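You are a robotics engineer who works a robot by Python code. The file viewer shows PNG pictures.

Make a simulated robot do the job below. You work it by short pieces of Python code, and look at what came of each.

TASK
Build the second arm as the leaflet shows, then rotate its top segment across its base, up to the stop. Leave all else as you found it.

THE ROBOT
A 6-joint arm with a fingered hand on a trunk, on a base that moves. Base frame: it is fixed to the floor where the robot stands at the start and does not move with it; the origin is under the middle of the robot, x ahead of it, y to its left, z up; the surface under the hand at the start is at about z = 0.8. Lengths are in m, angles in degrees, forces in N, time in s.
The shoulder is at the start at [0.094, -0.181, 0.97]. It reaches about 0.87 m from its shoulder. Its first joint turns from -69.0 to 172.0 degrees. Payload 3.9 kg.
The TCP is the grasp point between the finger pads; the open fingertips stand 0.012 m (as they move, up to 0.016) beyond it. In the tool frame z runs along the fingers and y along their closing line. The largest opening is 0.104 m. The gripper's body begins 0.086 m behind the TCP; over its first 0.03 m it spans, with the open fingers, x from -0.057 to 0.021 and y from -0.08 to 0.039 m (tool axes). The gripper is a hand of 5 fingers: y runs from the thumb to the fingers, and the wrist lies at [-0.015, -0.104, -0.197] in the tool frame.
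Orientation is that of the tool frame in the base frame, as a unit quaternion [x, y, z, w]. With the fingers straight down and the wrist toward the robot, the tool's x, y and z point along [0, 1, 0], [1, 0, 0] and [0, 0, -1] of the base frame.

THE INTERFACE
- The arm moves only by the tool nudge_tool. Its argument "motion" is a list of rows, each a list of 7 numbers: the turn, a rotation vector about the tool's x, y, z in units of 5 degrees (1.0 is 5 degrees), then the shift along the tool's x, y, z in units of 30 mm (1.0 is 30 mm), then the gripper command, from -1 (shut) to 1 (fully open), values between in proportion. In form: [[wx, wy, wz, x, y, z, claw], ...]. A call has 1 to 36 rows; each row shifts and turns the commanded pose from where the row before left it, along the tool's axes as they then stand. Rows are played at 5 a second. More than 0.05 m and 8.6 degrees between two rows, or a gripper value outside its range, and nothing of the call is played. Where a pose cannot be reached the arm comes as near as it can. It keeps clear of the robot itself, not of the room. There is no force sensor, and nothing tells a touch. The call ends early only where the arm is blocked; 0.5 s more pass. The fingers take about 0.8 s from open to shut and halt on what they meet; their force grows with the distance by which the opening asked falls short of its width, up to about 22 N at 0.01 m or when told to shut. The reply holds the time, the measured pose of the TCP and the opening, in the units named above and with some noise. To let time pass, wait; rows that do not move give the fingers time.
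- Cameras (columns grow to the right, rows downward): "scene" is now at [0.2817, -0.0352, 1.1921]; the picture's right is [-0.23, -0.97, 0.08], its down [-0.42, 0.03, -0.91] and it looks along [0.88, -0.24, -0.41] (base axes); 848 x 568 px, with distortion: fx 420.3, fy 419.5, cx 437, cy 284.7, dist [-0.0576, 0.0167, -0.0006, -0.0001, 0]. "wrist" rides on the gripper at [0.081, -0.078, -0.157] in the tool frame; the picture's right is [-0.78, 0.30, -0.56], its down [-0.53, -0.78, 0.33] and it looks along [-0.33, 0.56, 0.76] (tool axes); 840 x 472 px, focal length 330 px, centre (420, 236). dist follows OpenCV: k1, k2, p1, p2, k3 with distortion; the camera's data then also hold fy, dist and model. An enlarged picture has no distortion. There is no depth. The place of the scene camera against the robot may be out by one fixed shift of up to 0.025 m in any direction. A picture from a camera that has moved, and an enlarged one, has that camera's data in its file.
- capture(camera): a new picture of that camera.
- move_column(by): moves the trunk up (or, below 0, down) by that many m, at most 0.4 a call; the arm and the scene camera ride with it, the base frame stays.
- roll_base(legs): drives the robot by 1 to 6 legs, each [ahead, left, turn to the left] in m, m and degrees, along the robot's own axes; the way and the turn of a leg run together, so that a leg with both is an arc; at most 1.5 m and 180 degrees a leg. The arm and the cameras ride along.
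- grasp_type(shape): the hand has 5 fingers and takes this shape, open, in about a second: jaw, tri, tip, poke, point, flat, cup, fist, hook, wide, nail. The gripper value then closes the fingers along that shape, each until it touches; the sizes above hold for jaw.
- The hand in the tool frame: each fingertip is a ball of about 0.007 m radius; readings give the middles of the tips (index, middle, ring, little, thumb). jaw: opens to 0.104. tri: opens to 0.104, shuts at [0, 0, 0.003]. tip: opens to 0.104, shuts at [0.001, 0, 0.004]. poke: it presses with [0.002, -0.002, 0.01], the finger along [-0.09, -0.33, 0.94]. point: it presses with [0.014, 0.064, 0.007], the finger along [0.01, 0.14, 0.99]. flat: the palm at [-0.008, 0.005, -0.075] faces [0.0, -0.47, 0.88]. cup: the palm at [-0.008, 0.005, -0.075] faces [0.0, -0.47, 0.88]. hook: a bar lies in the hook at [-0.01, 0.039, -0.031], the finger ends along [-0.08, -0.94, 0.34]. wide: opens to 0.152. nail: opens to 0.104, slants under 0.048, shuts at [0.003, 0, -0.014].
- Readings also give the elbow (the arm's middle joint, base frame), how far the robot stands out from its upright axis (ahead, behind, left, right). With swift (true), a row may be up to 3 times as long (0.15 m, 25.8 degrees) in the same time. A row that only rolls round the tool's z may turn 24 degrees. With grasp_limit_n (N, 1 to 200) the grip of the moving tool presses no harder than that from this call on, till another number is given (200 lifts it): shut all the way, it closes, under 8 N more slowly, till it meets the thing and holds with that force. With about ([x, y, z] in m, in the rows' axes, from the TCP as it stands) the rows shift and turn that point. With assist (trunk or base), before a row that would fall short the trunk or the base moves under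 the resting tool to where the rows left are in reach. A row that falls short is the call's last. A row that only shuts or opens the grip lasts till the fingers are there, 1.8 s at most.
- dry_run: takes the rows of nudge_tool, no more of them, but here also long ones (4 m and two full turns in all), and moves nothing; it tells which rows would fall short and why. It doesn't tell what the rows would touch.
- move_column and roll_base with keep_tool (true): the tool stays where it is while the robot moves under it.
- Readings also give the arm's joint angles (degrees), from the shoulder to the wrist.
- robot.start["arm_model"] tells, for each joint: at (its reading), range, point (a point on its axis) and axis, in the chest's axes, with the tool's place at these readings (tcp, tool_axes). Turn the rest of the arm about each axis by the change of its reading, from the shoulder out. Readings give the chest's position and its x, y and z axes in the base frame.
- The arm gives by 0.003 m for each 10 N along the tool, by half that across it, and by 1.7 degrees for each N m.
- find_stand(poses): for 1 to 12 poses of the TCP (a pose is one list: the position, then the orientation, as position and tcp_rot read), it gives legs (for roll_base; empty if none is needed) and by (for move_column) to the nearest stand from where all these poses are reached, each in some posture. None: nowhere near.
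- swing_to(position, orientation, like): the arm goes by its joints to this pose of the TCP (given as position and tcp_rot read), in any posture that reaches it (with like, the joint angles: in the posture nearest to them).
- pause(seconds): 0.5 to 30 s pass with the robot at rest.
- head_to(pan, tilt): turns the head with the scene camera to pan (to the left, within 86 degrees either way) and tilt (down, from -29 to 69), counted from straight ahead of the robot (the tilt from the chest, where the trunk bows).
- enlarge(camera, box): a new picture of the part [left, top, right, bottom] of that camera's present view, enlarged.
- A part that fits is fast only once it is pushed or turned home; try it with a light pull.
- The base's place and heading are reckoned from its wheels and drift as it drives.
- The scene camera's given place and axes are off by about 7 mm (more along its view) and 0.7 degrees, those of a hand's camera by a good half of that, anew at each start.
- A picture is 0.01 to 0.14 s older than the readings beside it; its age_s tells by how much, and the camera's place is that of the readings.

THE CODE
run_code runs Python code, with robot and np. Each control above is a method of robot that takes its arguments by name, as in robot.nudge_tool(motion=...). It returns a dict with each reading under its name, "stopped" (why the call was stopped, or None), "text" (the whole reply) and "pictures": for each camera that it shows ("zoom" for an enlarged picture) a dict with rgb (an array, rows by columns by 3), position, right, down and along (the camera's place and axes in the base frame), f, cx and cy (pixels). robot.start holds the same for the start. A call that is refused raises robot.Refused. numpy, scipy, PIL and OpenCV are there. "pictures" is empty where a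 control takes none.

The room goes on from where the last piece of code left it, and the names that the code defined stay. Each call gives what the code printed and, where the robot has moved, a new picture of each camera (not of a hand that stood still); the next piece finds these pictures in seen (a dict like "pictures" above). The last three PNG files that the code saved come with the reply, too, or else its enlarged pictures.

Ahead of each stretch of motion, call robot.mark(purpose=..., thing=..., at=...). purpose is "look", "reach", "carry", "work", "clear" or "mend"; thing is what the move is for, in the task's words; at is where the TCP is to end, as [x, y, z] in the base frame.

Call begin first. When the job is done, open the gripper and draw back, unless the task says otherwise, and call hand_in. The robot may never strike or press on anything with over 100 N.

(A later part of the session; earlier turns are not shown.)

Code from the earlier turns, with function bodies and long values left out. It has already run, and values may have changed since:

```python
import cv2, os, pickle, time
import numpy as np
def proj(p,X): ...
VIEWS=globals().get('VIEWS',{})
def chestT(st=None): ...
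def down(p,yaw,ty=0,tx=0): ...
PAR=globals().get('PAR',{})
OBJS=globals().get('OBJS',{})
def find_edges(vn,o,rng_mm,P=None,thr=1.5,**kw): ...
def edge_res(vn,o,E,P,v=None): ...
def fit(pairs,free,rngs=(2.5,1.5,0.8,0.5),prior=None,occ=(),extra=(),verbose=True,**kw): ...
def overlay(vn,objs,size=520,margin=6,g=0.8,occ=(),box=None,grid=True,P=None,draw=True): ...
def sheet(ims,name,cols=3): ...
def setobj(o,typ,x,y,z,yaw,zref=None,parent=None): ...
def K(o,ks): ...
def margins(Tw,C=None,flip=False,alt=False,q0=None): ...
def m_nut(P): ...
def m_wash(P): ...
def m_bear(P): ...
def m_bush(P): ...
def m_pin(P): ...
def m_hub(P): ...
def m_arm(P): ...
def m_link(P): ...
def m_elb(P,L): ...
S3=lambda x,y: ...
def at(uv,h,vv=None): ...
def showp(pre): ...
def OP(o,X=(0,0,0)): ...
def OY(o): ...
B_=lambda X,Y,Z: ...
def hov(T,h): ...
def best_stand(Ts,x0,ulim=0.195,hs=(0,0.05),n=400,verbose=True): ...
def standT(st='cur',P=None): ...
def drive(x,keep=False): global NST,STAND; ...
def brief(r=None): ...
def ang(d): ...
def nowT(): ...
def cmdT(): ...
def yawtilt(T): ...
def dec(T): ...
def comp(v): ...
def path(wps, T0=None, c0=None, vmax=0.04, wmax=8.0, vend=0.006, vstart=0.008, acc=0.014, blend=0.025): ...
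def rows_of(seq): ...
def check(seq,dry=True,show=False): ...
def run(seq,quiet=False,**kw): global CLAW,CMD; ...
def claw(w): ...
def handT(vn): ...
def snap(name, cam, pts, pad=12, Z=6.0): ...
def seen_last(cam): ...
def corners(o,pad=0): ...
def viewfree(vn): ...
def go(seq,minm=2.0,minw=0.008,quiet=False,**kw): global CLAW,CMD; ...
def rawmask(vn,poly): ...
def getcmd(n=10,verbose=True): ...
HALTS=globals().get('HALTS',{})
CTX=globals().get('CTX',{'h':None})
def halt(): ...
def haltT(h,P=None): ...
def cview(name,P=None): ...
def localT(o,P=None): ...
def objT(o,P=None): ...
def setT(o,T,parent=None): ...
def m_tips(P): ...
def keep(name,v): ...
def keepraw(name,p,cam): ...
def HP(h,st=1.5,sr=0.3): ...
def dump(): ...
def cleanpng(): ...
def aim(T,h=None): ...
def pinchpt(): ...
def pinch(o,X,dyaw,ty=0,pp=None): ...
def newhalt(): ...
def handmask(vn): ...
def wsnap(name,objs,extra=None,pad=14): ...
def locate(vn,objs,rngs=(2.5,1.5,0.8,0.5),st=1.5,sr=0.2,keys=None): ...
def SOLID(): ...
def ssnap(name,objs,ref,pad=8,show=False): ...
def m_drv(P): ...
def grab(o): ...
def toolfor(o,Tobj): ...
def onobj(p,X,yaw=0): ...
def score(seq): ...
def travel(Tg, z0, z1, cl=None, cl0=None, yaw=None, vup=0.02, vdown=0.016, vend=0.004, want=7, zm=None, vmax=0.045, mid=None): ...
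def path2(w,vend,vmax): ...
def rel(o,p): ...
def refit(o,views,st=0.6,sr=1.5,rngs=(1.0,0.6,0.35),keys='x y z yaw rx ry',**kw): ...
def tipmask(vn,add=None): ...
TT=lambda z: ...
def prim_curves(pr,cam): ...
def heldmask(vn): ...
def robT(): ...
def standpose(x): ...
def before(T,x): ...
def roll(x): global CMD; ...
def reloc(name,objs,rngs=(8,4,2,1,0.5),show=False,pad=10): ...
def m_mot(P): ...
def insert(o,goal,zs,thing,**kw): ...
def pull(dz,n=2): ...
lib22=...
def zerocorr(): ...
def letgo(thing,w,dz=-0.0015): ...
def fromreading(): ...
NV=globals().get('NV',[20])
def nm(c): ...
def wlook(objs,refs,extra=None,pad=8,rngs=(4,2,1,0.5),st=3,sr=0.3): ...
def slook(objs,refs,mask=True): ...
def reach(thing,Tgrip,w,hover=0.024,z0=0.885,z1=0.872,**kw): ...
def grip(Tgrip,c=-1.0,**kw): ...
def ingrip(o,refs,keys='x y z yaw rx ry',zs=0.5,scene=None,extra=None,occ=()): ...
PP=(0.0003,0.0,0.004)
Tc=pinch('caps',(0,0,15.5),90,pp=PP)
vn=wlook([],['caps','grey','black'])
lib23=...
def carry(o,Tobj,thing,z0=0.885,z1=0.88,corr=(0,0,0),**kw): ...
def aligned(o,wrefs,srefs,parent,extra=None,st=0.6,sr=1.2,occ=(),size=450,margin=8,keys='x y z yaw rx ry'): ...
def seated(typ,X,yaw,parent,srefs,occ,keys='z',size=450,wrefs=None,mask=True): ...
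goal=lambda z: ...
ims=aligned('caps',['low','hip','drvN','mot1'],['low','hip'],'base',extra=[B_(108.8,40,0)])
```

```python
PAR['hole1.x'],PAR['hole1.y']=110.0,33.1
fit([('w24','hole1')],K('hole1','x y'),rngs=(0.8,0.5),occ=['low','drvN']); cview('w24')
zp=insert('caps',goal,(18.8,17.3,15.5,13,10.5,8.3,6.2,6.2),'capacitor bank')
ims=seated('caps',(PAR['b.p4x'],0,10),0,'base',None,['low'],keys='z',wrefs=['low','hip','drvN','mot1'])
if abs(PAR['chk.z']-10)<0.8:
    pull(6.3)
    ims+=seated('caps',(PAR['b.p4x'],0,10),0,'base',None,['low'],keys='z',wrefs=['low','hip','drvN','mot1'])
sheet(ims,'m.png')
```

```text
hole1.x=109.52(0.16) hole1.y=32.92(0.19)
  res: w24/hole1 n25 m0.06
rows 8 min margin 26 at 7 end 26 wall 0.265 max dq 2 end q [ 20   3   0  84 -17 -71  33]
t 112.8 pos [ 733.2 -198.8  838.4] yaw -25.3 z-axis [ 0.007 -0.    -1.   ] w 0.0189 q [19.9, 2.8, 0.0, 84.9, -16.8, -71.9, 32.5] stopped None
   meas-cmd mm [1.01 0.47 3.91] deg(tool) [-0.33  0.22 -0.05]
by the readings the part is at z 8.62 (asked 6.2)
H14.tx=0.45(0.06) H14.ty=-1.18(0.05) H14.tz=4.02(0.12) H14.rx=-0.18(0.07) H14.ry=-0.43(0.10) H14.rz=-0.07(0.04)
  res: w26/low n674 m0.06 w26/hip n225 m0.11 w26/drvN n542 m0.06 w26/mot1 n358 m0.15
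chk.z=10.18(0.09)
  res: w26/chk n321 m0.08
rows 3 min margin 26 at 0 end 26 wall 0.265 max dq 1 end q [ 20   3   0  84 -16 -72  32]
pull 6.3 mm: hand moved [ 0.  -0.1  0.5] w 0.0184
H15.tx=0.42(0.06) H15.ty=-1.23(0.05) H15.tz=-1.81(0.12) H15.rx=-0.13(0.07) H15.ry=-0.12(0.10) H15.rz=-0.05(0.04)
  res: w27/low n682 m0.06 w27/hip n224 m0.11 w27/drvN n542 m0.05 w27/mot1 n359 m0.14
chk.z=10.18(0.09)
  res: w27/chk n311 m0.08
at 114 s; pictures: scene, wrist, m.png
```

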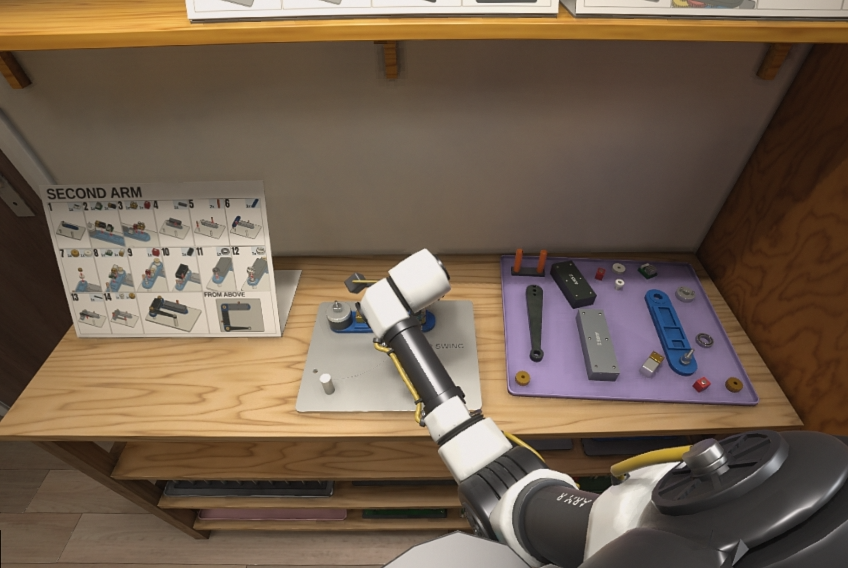

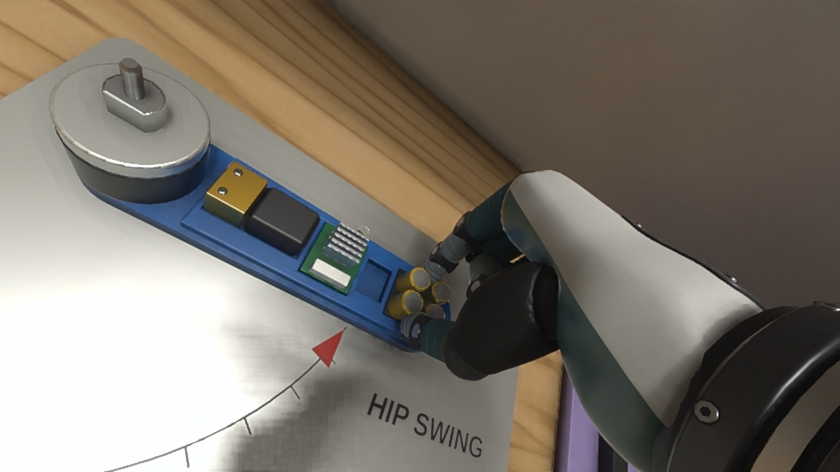

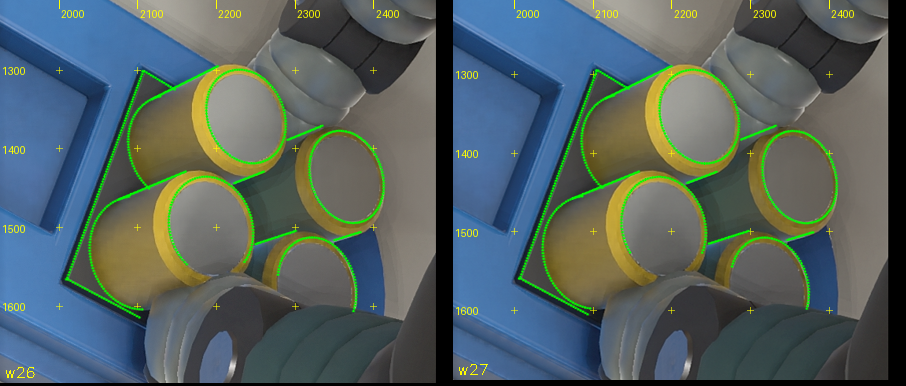

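```python
setobj('caps','caps',PAR['b.p4x'],0,10,0,parent='base')
letgo('capacitor bank',0.040)
r=reach('red block',pinch('red1',(0,0,15),90,pp=PP),0.033,z0=0.875,z1=0.872)
vn=wlook([],['red1','black','pin2'])
fit([(vn,'red1'),('w21','red1'),('s1','red1'),('s11','red1'),('w2','red2'),('s1','red2')],K('red1','x y yaw')+K('red2','x y yaw')+K('red','l w h kh d'),rngs=(0.6,0.4)); cview(vn)
r=grip(pinch('red1',(0,0,15),90,pp=PP))
ims=ingrip('red1',['black','pin2','pin1'])
sheet(ims,'m.png')
```

```text
rows 1 min margin 26 at 0 end 26 wall 0.265 max dq 1 end q [ 20   3   0  84 -16 -72  32]
rows 15 min margin 26 at 0 end 29 wall 0.130 max dq 7 end q [ 32  43   0  41  15 -51  37]
t 118.2 pos [ 680.1 -617.8  846.9] yaw -53.0 z-axis [ 0.  0. -1.] w 0.0336 q [28.7, 44.4, 0.0, 46.0, 16.0, -52.8, 38.9] stopped None
   meas-cmd mm [ 0.05 -0.2  -0.11] deg(tool) [ 0.   0.  -0.1]
H16.tx=-0.23(0.09) H16.ty=-1.45(0.04) H16.tz=0.27(0.11) H16.rx=-0.24(0.08) H16.ry=-0.07(0.16) H16.rz=0.25(0.03)
  res: w28/red1 n220 m0.08 w28/black n339 m0.08 w28/pin2 n158 m0.06
red1.x=680.33(0.04) red1.y=-617.35(0.05) red1.yaw=-142.69(0.23) red2.x=379.80(0.03) red2.y=-593.65(0.05) red2.yaw=178.30(0.29) red.l=15.43(0.05) red.w=19.34(0.08) red.h=18.11(0.06) red.kh=1.25(0.09) red.d=9.87(0.10)
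  res: w28/red1 n220 m0.05 w21/red1 n96 m0.05 s1/red1 n240 m0.09 s11/red1 n234 m0.07 w2/red2 n202 m0.10 s1/red2 n230 m0.05
rows 4 min margin 20 at 2 end 20 wall 0.130 max dq 7 end q [ 35  41   0  34  13 -46  35]
t 120.7 pos [ 680.9 -617.8  823.6] yaw -53.0 z-axis [-0.003  0.003 -1.   ] w 0.0101 q [32.1, 42.1, 0.0, 38.0, 13.8, -47.7, 37.3] stopped None
   meas-cmd mm [ 0.6  -1.69  0.86] deg(tool) [ 0.02 -0.13  0.06]
tips [0.0013, 0.0115, 0.0035] [0.0001, -0.0174, 0.0027]
H17.tx=0.46(0.11) H17.ty=-2.23(0.06) H17.tz=-0.18(0.23) H17.rx=-0.27(0.10) H17.ry=-0.13(0.18) H17.rz=0.10(0.06)
  res: w29/black n320 m0.07 w29/pin2 n155 m0.05
red1.x=679.77(0.14) red1.y=-616.49(0.41) red1.z=-0.03(0.46) red1.yaw=-139.56(0.66) red1.rx=0.44(0.79) red1.ry=0.34(0.58)
  res: w29/red1 n165 m0.07
red1.x=-2.1 red1.y=0.3 red1.z=-18.6 red1.yaw=-86.7 red1.rx=-0.0 red1.ry=0.6
at 121 s; pictures: scene, wrist, m.png
```

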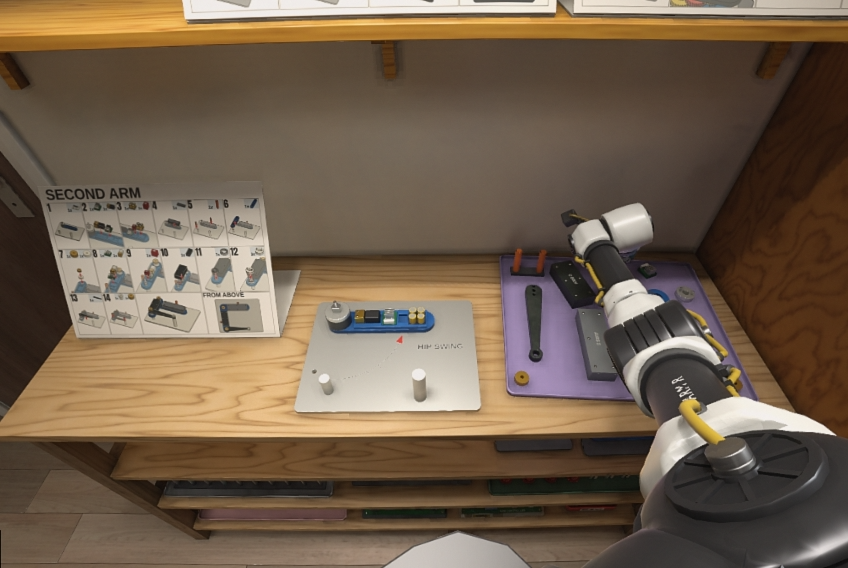

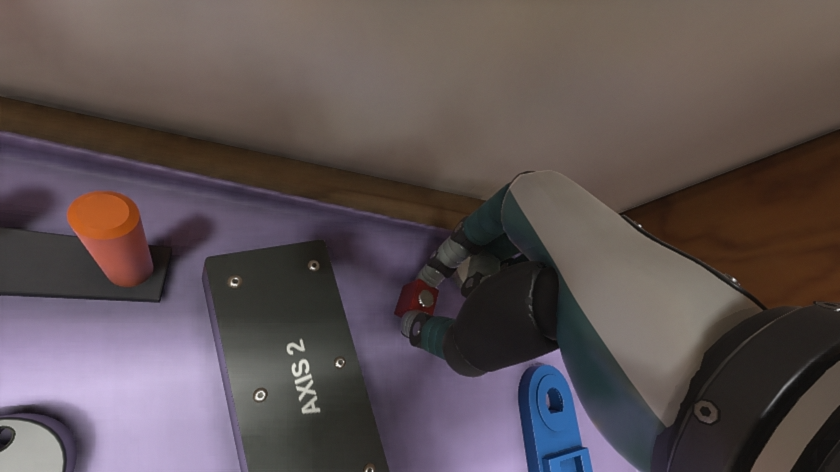

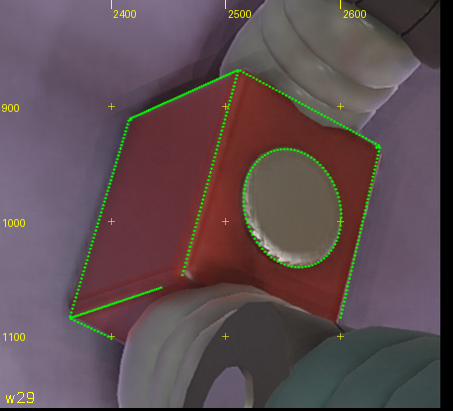

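```python
goal=lambda z:onobj('base',(PAR['b.p3x'],0,z))
r=carry('red1',goal(PAR['b.hf']+4.5),'red block',z0=0.878,z1=0.885,corr=(0.4,-1.3,0))
ims=aligned('red1',['low','hip','drvN','mot1'],None,'base',st=0.4,occ=['drvN']); print(PAR['b.p3x'])
vn=[k for k in VIEWS if k[0]=='w'][-1]
ims.append(overlay(vn,['red1','low','drvN'],size=600,occ=SOLID(),box=[*(proj(cview(vn),OP('red1'))-[300,220]),*(proj(cview(vn),OP('red1'))+[260,220])]))
sheet(ims,'m.png')
```

```text
rows 17 min margin 22 at 15 end 22 wall 0.130 max dq 8 end q [ 23  -1   0  81 -23 -72  36]
t 125.2 pos [ 746.5 -174.2  850.3] yaw -27.9 z-axis [ 0.004 -0.002 -1.   ] w 0.0102 q [23.1, -1.2, 0.0, 82.1, -22.3, -73.1, 35.1] stopped None
   meas-cmd mm [ 1.74 -0.13  1.89] deg(tool) [ 0.36 -0.05 -0.18]
H18.tx=0.57(0.05) H18.ty=-2.79(0.05) H18.tz=0.00(0.11) H18.rx=0.11(0.08) H18.ry=-0.10(0.11) H18.rz=0.30(0.05)
  res: w30/low n516 m0.06 w30/hip n211 m0.14 w30/drvN n524 m0.05 w30/mot1 n364 m0.14
red1.x=-2.14(0.21) red1.y=0.48(0.18) red1.z=-18.68(0.32) red1.yaw=-86.46(0.52) red1.rx=0.22(0.47) red1.ry=0.97(0.63)
  res: w30/red1 n167 m0.06
red1 in base: xyz [125.5    0.75  19.86] yaw 0.56 lean x 0.42 y 0.31 deg
124.4575702814537
at 125 s; pictures: scene, wrist, m.png
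```

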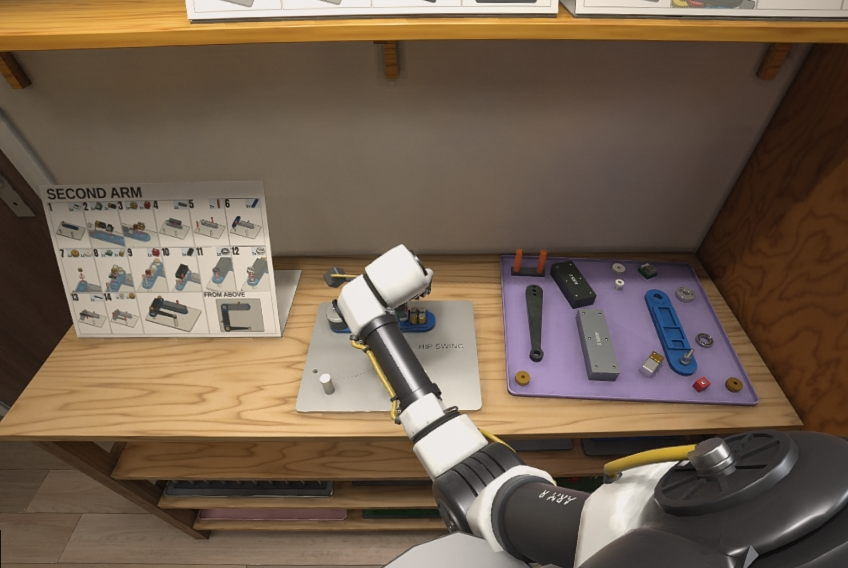

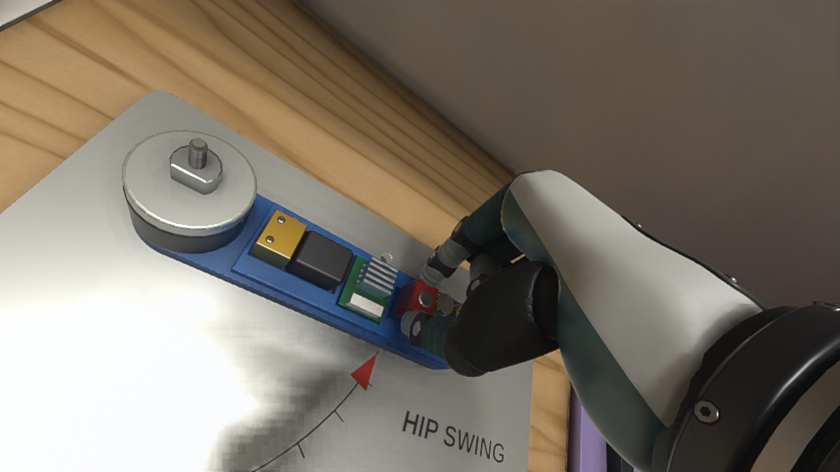

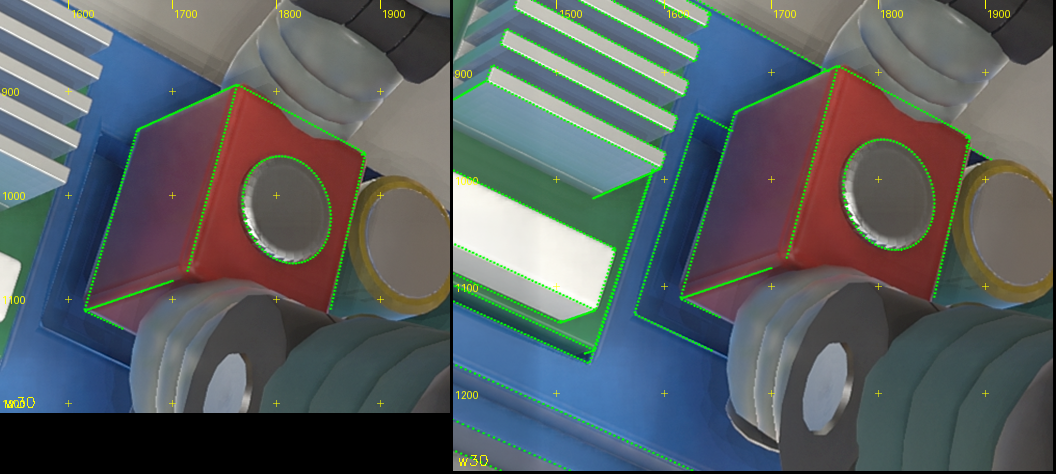

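```python
def seatpull(o,goal,zs,thing,X,parent,wrefs,occ,up=6.3,tol=0.8,yaw=0,srefs=None):
    zp=insert(o,goal,zs,thing)
    ims=seated(OBJS[o],X,yaw,parent,srefs,occ,keys='z',wrefs=wrefs)
    if abs(PAR['chk.z']-X[2])<tol:
        pull(up); ims+=seated(OBJS[o],X,yaw,parent,srefs,occ,keys='z',wrefs=wrefs)
    else: print('NOT SEATED')
    sheet(ims,'m.png',cols=4)
seatpull('red1',goal,(18.5,17.2,15.5,13,10.5,8.3,6.2,6.2),'red block',(PAR['b.p3x'],0,10),'base',['low','hip','drvN','mot1'],['low','drvN'])
```

```text
rows 8 min margin 21 at 0 end 21 wall 0.269 max dq 1 end q [ 23  -2   0  79 -24 -70  37]
t 126.8 pos [ 744.7 -172.3  837.6] yaw -28.3 z-axis [ 0.012 -0.016 -1.   ] w 0.0102 q [22.7, -1.6, 0.0, 80.1, -24.0, -70.8, 36.6] stopped None
   meas-cmd mm [0.23 0.36 2.84] deg(tool) [-0.11 -0.12 -0.32]
by the readings the part is at z 7.16 (asked 6.2)
H19.tx=1.05(0.07) H19.ty=-3.16(0.05) H19.tz=1.56(0.16) H19.rx=0.40(0.10) H19.ry=-0.48(0.13) H19.rz=0.45(0.06)
  res: w31/low n459 m0.10 w31/hip n170 m0.15 w31/drvN n429 m0.21 w31/mot1 n355 m0.17
chk.z=8.58(0.14)
  res: w31/chk n108 m0.10
NOT SEATED
at 127 s; pictures: scene, wrist, m.png
```

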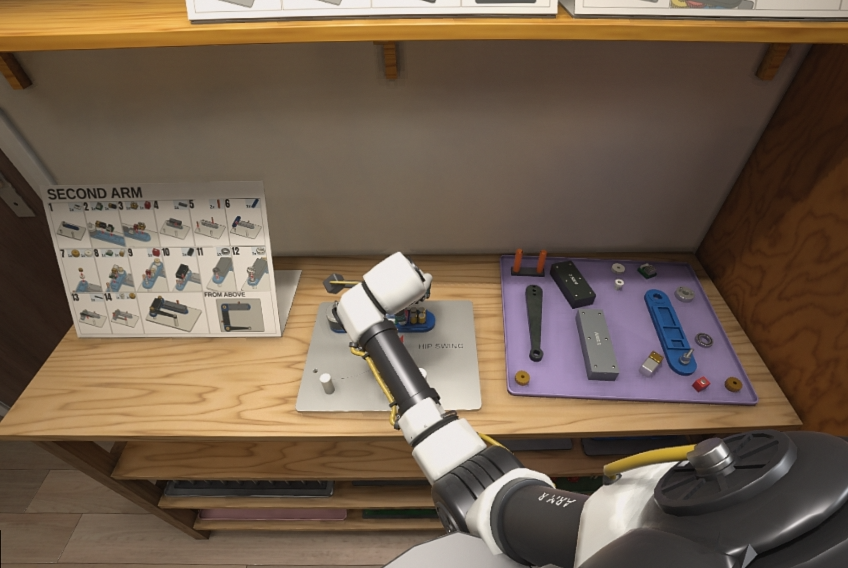

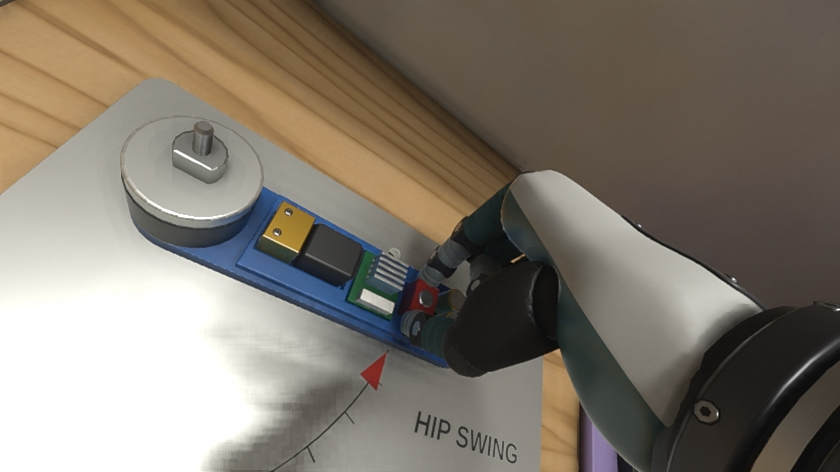

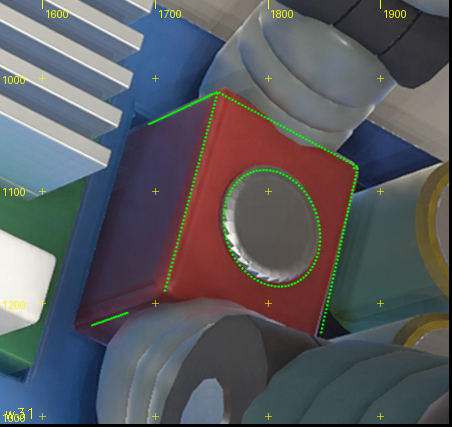

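```python
lib24=r'''
def fitscore(pairs,occ):
    s=0
    for vn,o in pairs:
        E=find_edges(vn,o,0.5,occ=occ)
        if E: r,w=edge_res(vn,o,E,PAR); s+=(w*np.exp(-(r/0.15)**2/2)).sum()
    return s
def locate(vn,objs,rngs=(3,2,1,0.5),st=3,sr=0.3,keys=None,tries=4):
    h=VIEWS[vn]['halt']; pr={k:(PAR[k],s) for k,(m,s) in HP(h,st,sr).items()}; ks=list(pr); x0={k:PAR[k] for k in ks}; best=None
    pairs=[(vn,o) for o in objs]; rng=np.random.default_rng(0); occ=SOLID()
    for i in range(tries):
        PAR.update(x0)
        if i:
            d=[(0.3,-1.6,0),(-1,-1,-1.5),(1,-1,1.5),(0,1.5,0),(1.5,0,-1),(-1.5,0,1)][i-1]
            for k,x in zip(K(h,'tx ty tz'),d): PAR[k]+=x
        fit(pairs,K(h,'tx ty tz'),rngs=rngs[:2],occ=occ,prior=pr,verbose=False,ds=1.6)
        fit(pairs,ks,rngs=(1.5,1,0.5),occ=occ,prior=pr,verbose=False,ds=1.6)
        s=fitscore(pairs,occ)
        if best is None or s>best[0]: best=(s,{k:PAR[k] for k in ks})
    PAR.update(best[1]); fit(pairs,ks,rngs=(0.6,0.35),occ=occ,prior=pr)
'''
open('lib24.py','w').write(lib24); exec(lib24)
t0=time.time(); fromreading(); handmask('w31'); locate('w31',['low','hip','drvN','mot1']); print(time.time()-t0); heldmask('w31')
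PAR['chk.z']=10; refit('chk',['w31'],st=3,keys='z',occ=['low','drvN'])
sheet([overlay('w31',['chk','drvN'],size=600,occ=['low','drvN'])],'m.png')
```

```text
H19.tx=0.60(0.05) H19.ty=-3.01(0.04) H19.tz=3.21(0.11) H19.rx=-0.18(0.09) H19.ry=-0.21(0.12) H19.rz=0.29(0.05)
  res: w31/low n504 m0.07 w31/hip n195 m0.12 w31/drvN n524 m0.04 w31/mot1 n359 m0.14
22.737854957580566
chk.z=10.11(0.13)
  res: w31/chk n125 m0.07
at 127 s; pictures: m.png
```

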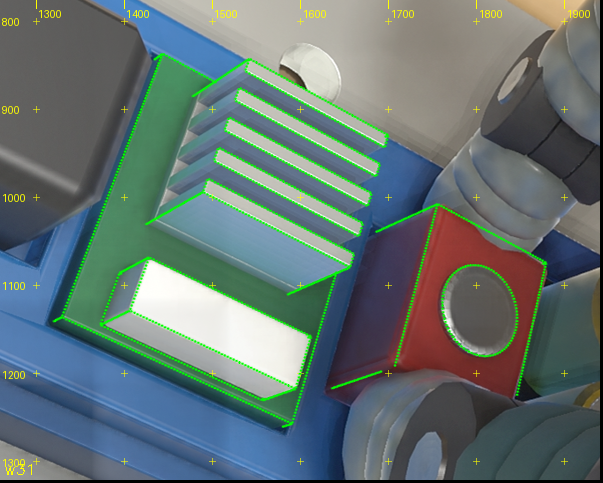

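```python
pull(6.3); ims=seated('red',(PAR['b.p3x'],0,10),0,'base',None,['low','drvN'],wrefs=['low','hip','drvN','mot1'])
assert abs(PAR['chk.z']-10.1)<0.5
setobj('red1','red',PAR['b.p3x'],0,10,0,parent='base')
letgo('red block',0.030)
Tc=pinch('grey',(0,0,19),-90,pp=PP)
r=reach('grey cover',Tc,0.064,hover=0.028,z0=0.878,z1=0.875,yaw=-119)
print(r['fingertips'])
vn=wlook([],['grey','black','arm'])
sheet(ims+[overlay(vn,['grey'],size=800)],'m.png')
```

```text
rows 3 min margin 22 at 1 end 22 wall 0.269 max dq 1 end q [ 23  -1   0  79 -24 -71  37]
pull 6.3 mm: hand moved [-0.1 -0.2  0.4] w 0.01
H20.tx=0.49(0.05) H20.ty=-3.17(0.04) H20.tz=-2.63(0.11) H20.rx=-0.07(0.09) H20.ry=0.03(0.12) H20.rz=0.36(0.05)
  res: w32/low n503 m0.07 w32/hip n197 m0.11 w32/drvN n524 m0.04 w32/mot1 n359 m0.14
chk.z=10.16(0.13)
  res: w32/chk n131 m0.08
rows 1 min margin 21 at 0 end 21 wall 0.269 max dq 0 end q [ 23  -2   0  80 -24 -71  37]
bend [ 0.093 -0.174  0.    -7.558]
rows 18 min margin 0 at 15 end 2 wall 0.114 max dq 10 end q [   5   40    0   89    7 -113  117]
Traceback (most recent call last):
  File "code77", line 7, in <module>
    r=reach('grey cover',Tc,0.064,hover=0.028,z0=0.878,z1=0.875,yaw=-119)
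AssertionError: path refused by my own check
at 128 s; pictures: scene, wrist, 680_zoom.png, 681_zoom.png, 682_zoom.png
```

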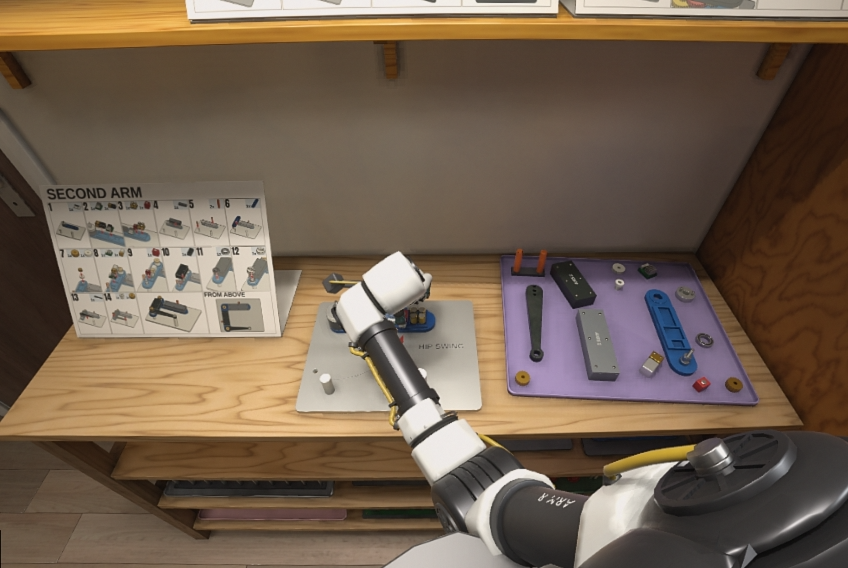

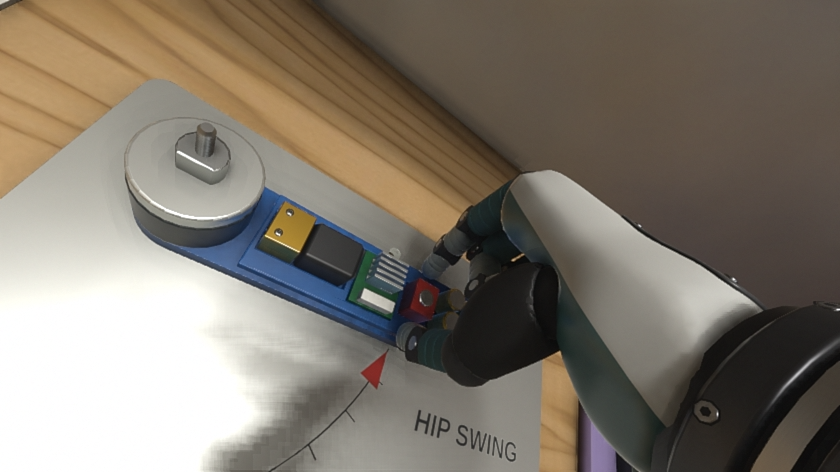

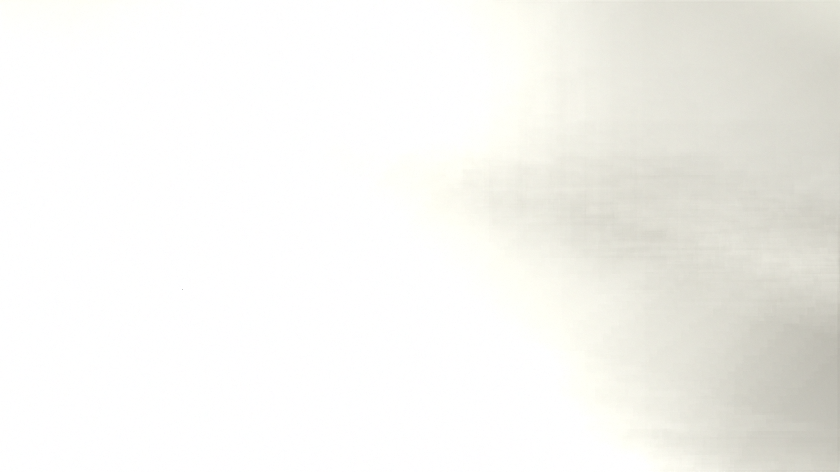

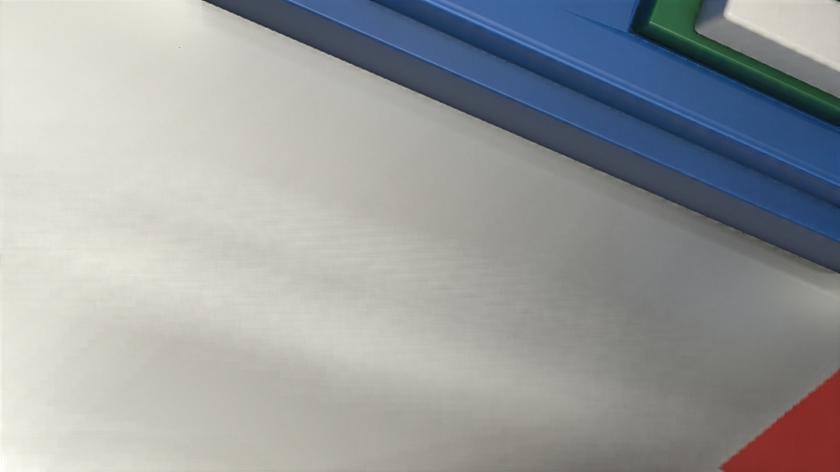

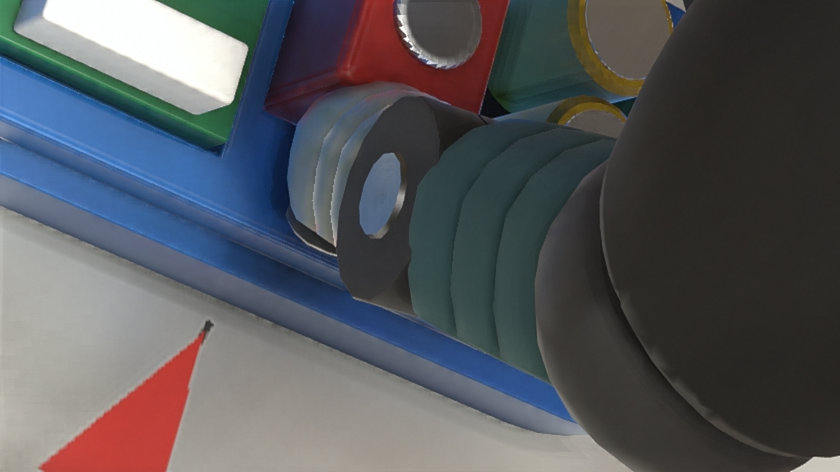

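```python
C=standT()@chestT()
for ty in (0,6,8,10):
    Tc=pinch('grey',(0,0,19),-90,ty=ty,pp=PP); Tp=down(B_(100.4,0,33),-24.8,ty=ty)
    print(ty,margins([Tc,hov(Tc,0.03),hov(Tc,0.055),Tp,hov(Tp,0.05)],C)[1].round(1))
Tc=pinch('grey',(0,0,19),-90,ty=8,pp=PP)
r=reach('grey cover',Tc,0.064,hover=0.028,z0=0.878,z1=0.868,yaw=-119,want=5)
print(r['fingertips'])
vn=wlook([],['grey','black','arm'])
sheet([overlay(vn,['grey'],size=800)],'m.png')
```

```text
0 [ 5.9  1.4 -2.2 19.9 19.6]
6 [ 9.1  4.7  1.3 22.1 22. ]
8 [10.2  5.8  2.5 22.8 22.8]
10 [11.4  7.1  3.7 23.6 23.7]
bend [ 0.053 -0.045  0.    18.77 ]
rows 18 min margin 5 at 16 end 6 wall 0.234 max dq 8 end q [  -1   41    0   96    7 -109  126]
t 133.0 pos [ 533.2 -479.9  854.4] yaw -119.0 z-axis [ 0.118 -0.063 -0.991] w 0.0659 q [-1.4, 41.0, 0.0, 96.3, 6.6, -109.5, 125.5] stopped None
   meas-cmd mm [ 0.39  0.02 -0.52] deg(tool) [ 0.12 -0.32 -0.19]
[[-0.0001, 0.0386, 0.0041], [-0.0093, -0.004, -0.047], [-0.0248, -0.0076, -0.0551], [-0.0362, -0.0082, -0.0619], [-0.0003, -0.0403, 0.0027]]
H21.tx=0.65(0.08) H21.ty=-1.62(0.10) H21.tz=-1.28(0.19) H21.rx=0.08(0.10) H21.ry=0.37(0.09) H21.rz=0.28(0.03)
  res: w33/grey n285 m0.05 w33/black n427 m0.05 w33/arm n158 m0.16
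at 133 s; pictures: scene, wrist, m.png
```

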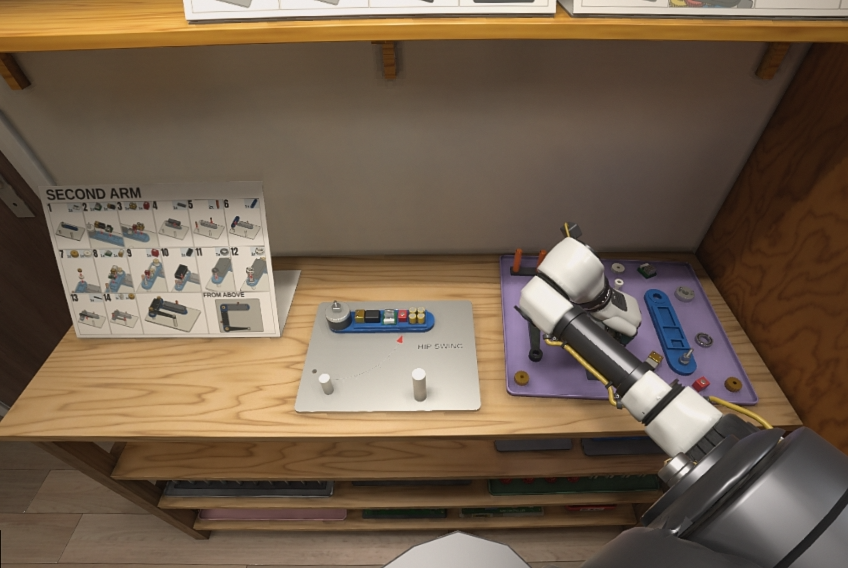

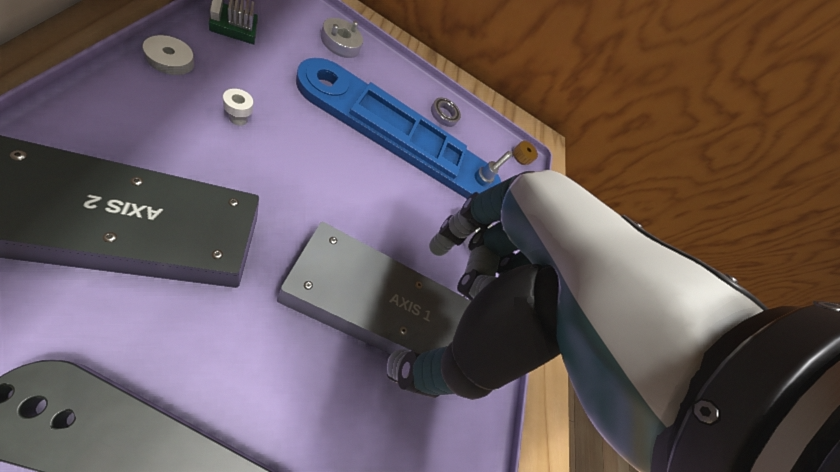

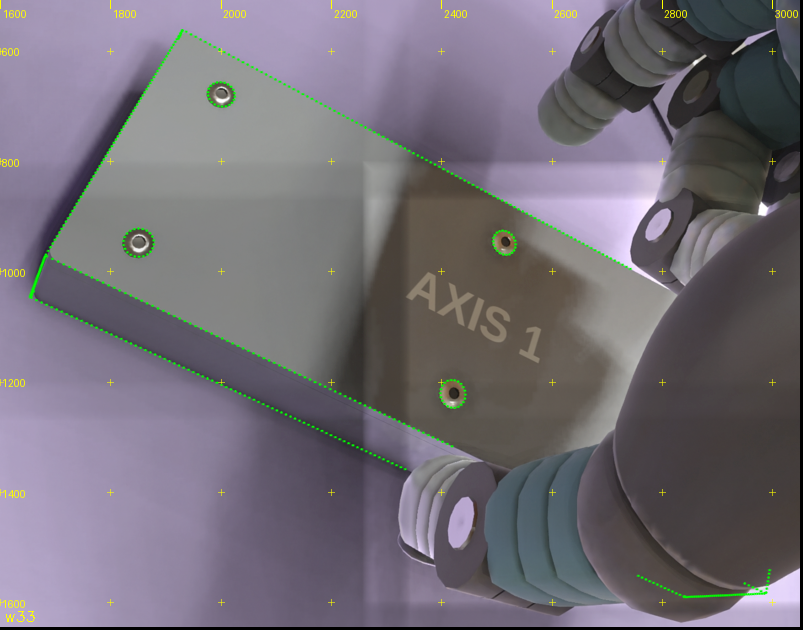

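```python
r=grip(Tc)
ims=ingrip('grey',['black','arm','link','wash','bush'])
sheet([overlay([k for k in VIEWS if k[0]=='w'][-1],['grey'],size=800)],'m.png')
```

```text
rows 4 min margin 7 at 0 end 10 wall 0.258 max dq 2 end q [   0   37    0   91    2 -105  125]
t 135.7 pos [ 532.  -479.3  827.6] yaw -119.5 z-axis [ 0.125 -0.068 -0.99 ] w 0.039 q [-1.0, 37.8, 0.0, 92.3, 3.0, -105.7, 125.3] stopped None
   meas-cmd mm [-0.16 -0.99 -0.6 ] deg(tool) [ 0.02 -0.2   0.01]
tips [-0.0009, 0.0257, 0.0036] [0.0002, -0.0314, 0.0033]
H22.tx=1.10(0.05) H22.ty=-2.49(0.03) H22.tz=-0.59(0.09) H22.rx=0.08(0.03) H22.ry=0.35(0.02) H22.rz=0.02(0.01)
  res: w34/black n379 m0.03 w34/arm n125 m0.08 w34/link n1218 m0.05 w34/wash n134 m0.04 w34/bush n182 m0.04
grey.x=533.83(0.13) grey.y=-479.32(0.09) grey.z=-0.04(0.18) grey.yaw=-30.45(0.08) grey.rx=-0.03(0.22) grey.ry=0.33(0.25)
  res: w34/grey n319 m0.09
grey.x=-1.6 grey.y=-3.5 grey.z=-23.4 grey.yaw=89.0 grey.rx=-8.3 grey.ry=-0.2
at 136 s; pictures: scene, wrist, m.png
```

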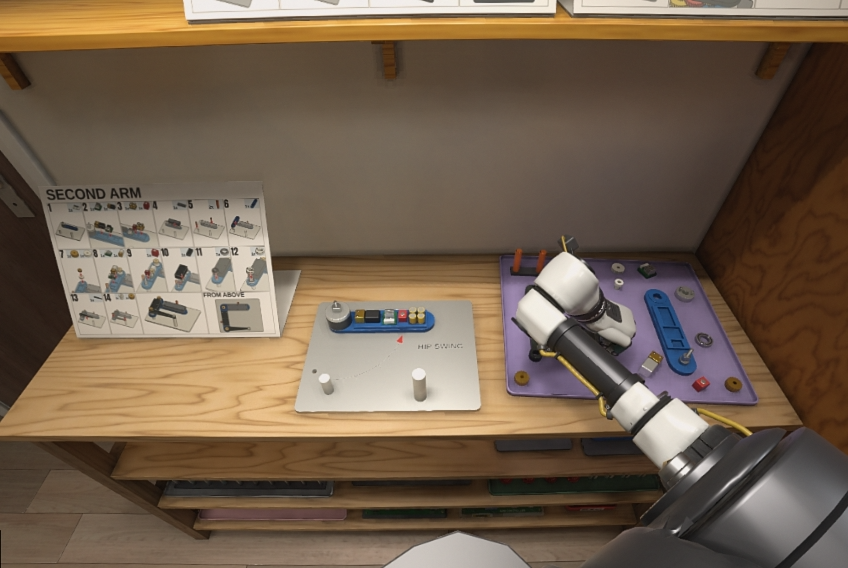

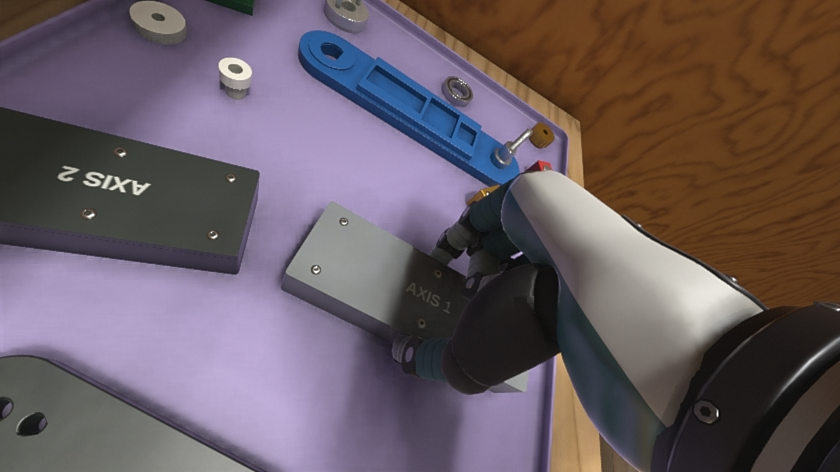

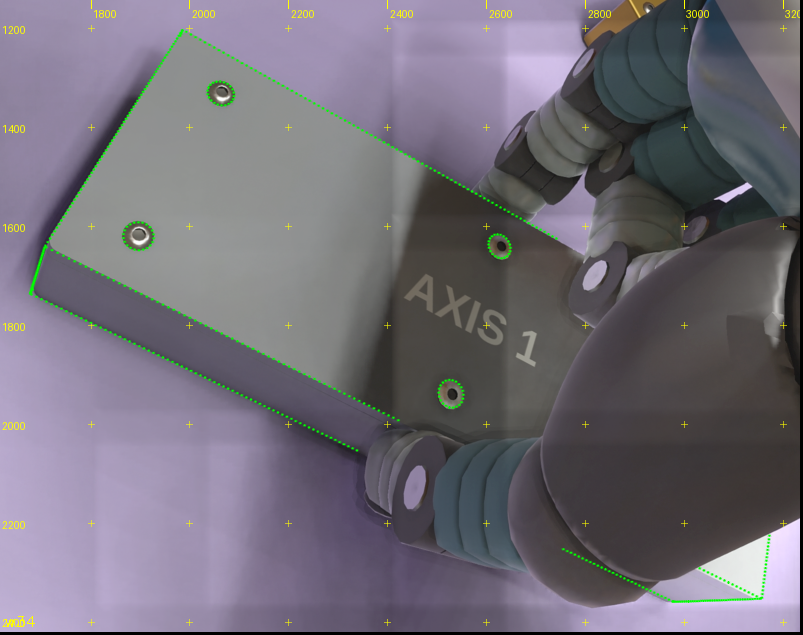

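```python
goal=lambda z:onobj('base',(PAR['b.fx'],0,z),180)
Tg=toolfor('grey',goal(46)); Tg[:3,3]-=[0.0005,-0.002,0]
robot.mark(purpose='carry',thing='grey cover',at=[float(x) for x in Tg[:3,3]])
a_=dec(cmdT()); g_=dec(Tg); up=a_.copy(); up[2]+=0.036; mid=(up+g_)/2; mid[2]=0.888; mid[:2]+=[0.012,-0.015]; mid[3]+=14; ov=g_.copy(); ov[2]+=0.008
seq=path([(up,None,0.014),(mid,None),(ov,None),(g_,None,0.01)],blend=0.016,vend=0.003,vmax=0.04)
r=go(seq)
ims=aligned('grey',['low','hip','base'],['hip','base'],'base',st=1,sr=2,size=700); print(PAR['b.fx'])
sheet(ims,'m.png')
```

```text
rows 19 min margin 5 at 2 end 23 wall 0.259 max dq 8 end q [ 24   0   0  87 -12 -75  33]
t 140.7 pos [ 755.  -151.8  879.8] yaw -23.6 z-axis [ 0.055  0.131 -0.99 ] w 0.0382 q [23.7, -0.1, 0.0, 88.3, -12.2, -75.3, 32.2] stopped None
   meas-cmd mm [ 0.21 -0.87  0.32] deg(tool) [-0.03 -0.12 -0.19]
H23.tx=0.02(0.12) H23.ty=-3.17(0.09) H23.tz=-0.26(0.13) H23.rx=-0.19(0.05) H23.ry=-0.04(0.09) H23.rz=0.32(0.05)
  res: w35/low n206 m0.07 w35/hip n218 m0.11 w35/base n79 m0.08
s36.tx=-0.20(0.29) s36.ty=-0.32(0.34) s36.tz=0.24(0.27) s36.rx=-0.01(0.03) s36.ry=0.01(0.02) s36.rz=-0.01(0.02)
  res: s36/hip n182 m0.11 s36/base n434 m0.09
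grey.x=-1.46(0.13) grey.y=-4.30(0.07) grey.z=-23.27(0.19) grey.yaw=90.20(0.09) grey.rx=-8.64(0.15) grey.ry=0.12(0.20)
  res: w35/grey n238 m0.02 s36/grey n236 m0.14
grey in base: xyz [102.51   0.24  45.73] yaw -178.49 lean x -0.51 y 0.19 deg
100.4
at 141 s; pictures: scene, wrist, m.png
```

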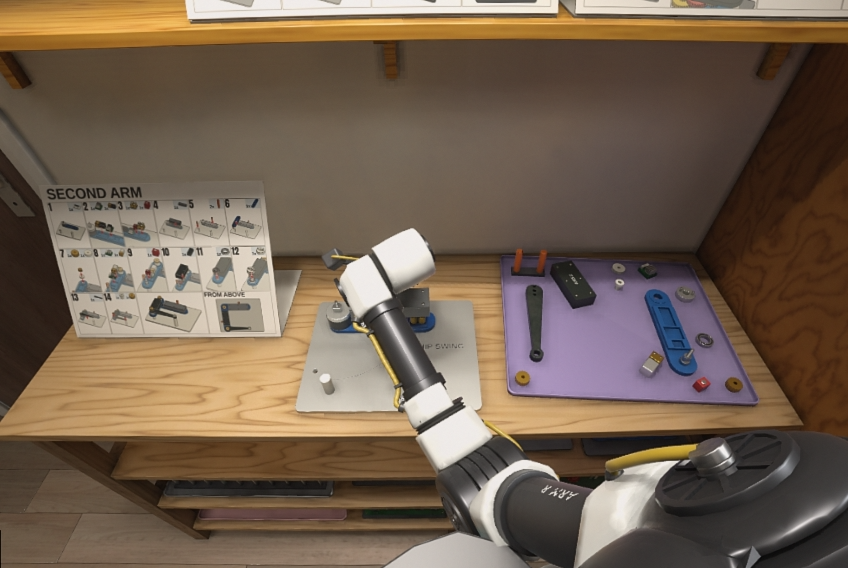

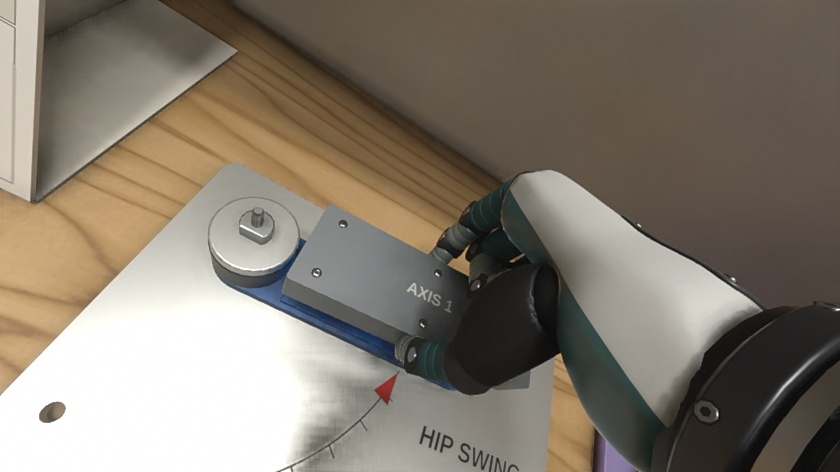

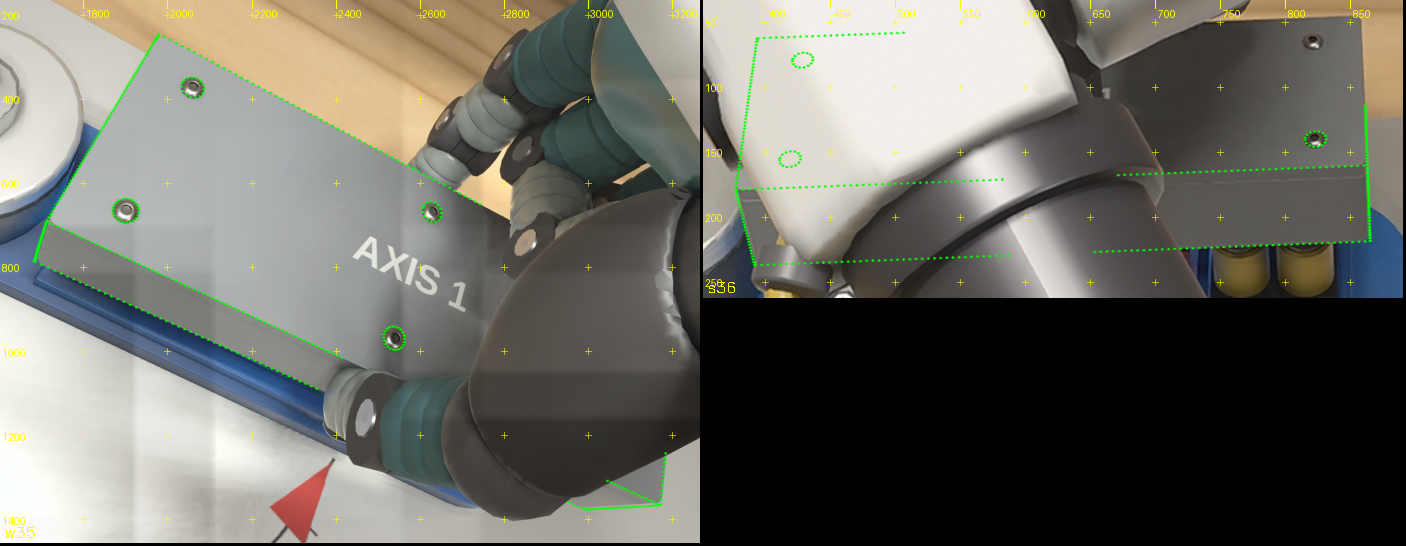

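```python
TT=lambda z:aim(toolfor('grey',goal(z)))
seq=path([(TT(43),None),(TT(18.5),None)],vmax=0.009,vend=0.003,vstart=0.002,blend=0.002); r=go(seq)
ims=aligned('grey',['low','hip','hole2'],['hip','base'],'base',st=0.6,sr=1,size=700,extra=[B_(-54,59,0),B_(-54,-100,0)]); print(PAR['b.fx'])
vn=[k for k in VIEWS if k[0]=='w'][-1]; handmask(vn); locate(vn,['low','hip','hole2','base'],tries=1); heldmask(vn)
vs=[k for k in VIEWS if k[0]=='s'][-1]
refit('grey',[vn],st=0.4,sr=0.5,rngs=(0.6,0.35)); rel('grey','base')
sheet([overlay(vn,['grey','low','hip'],size=900,occ=SOLID()),overlay(vs,['grey','low'],size=600,occ=SOLID(),box=[*(proj(cview(vs),B_(160,0,20))-[110,130]),*(proj(cview(vs),B_(160,0,20))+[110,90])])],'m.png')
```

```text
rows 4 min margin 23 at 0 end 23 wall 0.265 max dq 2 end q [ 23   0   0  84 -13 -70  35]
t 141.9 pos [ 754.9 -149.2  852.5] yaw -25.1 z-axis [ 0.064  0.137 -0.988] w 0.0382 q [22.3, -0.6, 0.0, 84.8, -13.7, -70.4, 35.0] stopped None
   meas-cmd mm [-0.39 -0.08  0.23] deg(tool) [ 0.06 -0.08 -0.18]
H24.tx=-0.35(0.19) H24.ty=-3.00(0.07) H24.tz=-0.58(0.37) H24.rx=-0.07(0.13) H24.ry=-0.07(0.16) H24.rz=0.24(0.07)
  res: w37/low n117 m0.08 w37/hip n224 m0.11 w37/hole2 n31 m0.17
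s38.tx=-0.10(0.30) s38.ty=-0.27(0.34) s38.tz=0.09(0.27) s38.rx=-0.01(0.03) s38.ry=0.01(0.02) s38.rz=-0.02(0.02)
  res: s38/hip n167 m0.13 s38/base n427 m0.07
grey.x=-1.28(0.10) grey.y=-4.29(0.07) grey.z=-23.18(0.15) grey.yaw=90.54(0.07) grey.rx=-8.52(0.15) grey.ry=0.18(0.22)
  res: w37/grey n305 m0.08 s38/grey n163 m0.07
grey in base: xyz [100.35  -0.24  18.28] yaw -179.74 lean x 0.23 y 0.08 deg
100.4
H24.tx=-0.27(0.13) H24.ty=-3.01(0.07) H24.tz=-0.70(0.25) H24.rx=0.03(0.08) H24.ry=-0.13(0.09) H24.rz=0.29(0.05)
  res: w37/low n119 m0.08 w37/hip n224 m0.10 w37/hole2 n33 m0.09 w37/base n70 m0.04
grey.x=-1.24(0.11) grey.y=-4.34(0.10) grey.z=-23.28(0.16) grey.yaw=90.50(0.07) grey.rx=-8.63(0.19) grey.ry=0.15(0.23)
  res: w37/grey n305 m0.08
grey in base: xyz [100.31  -0.12  18.04] yaw -179.73 lean x 0.24 y 0.04 deg
at 142 s; pictures: scene, wrist, m.png
```

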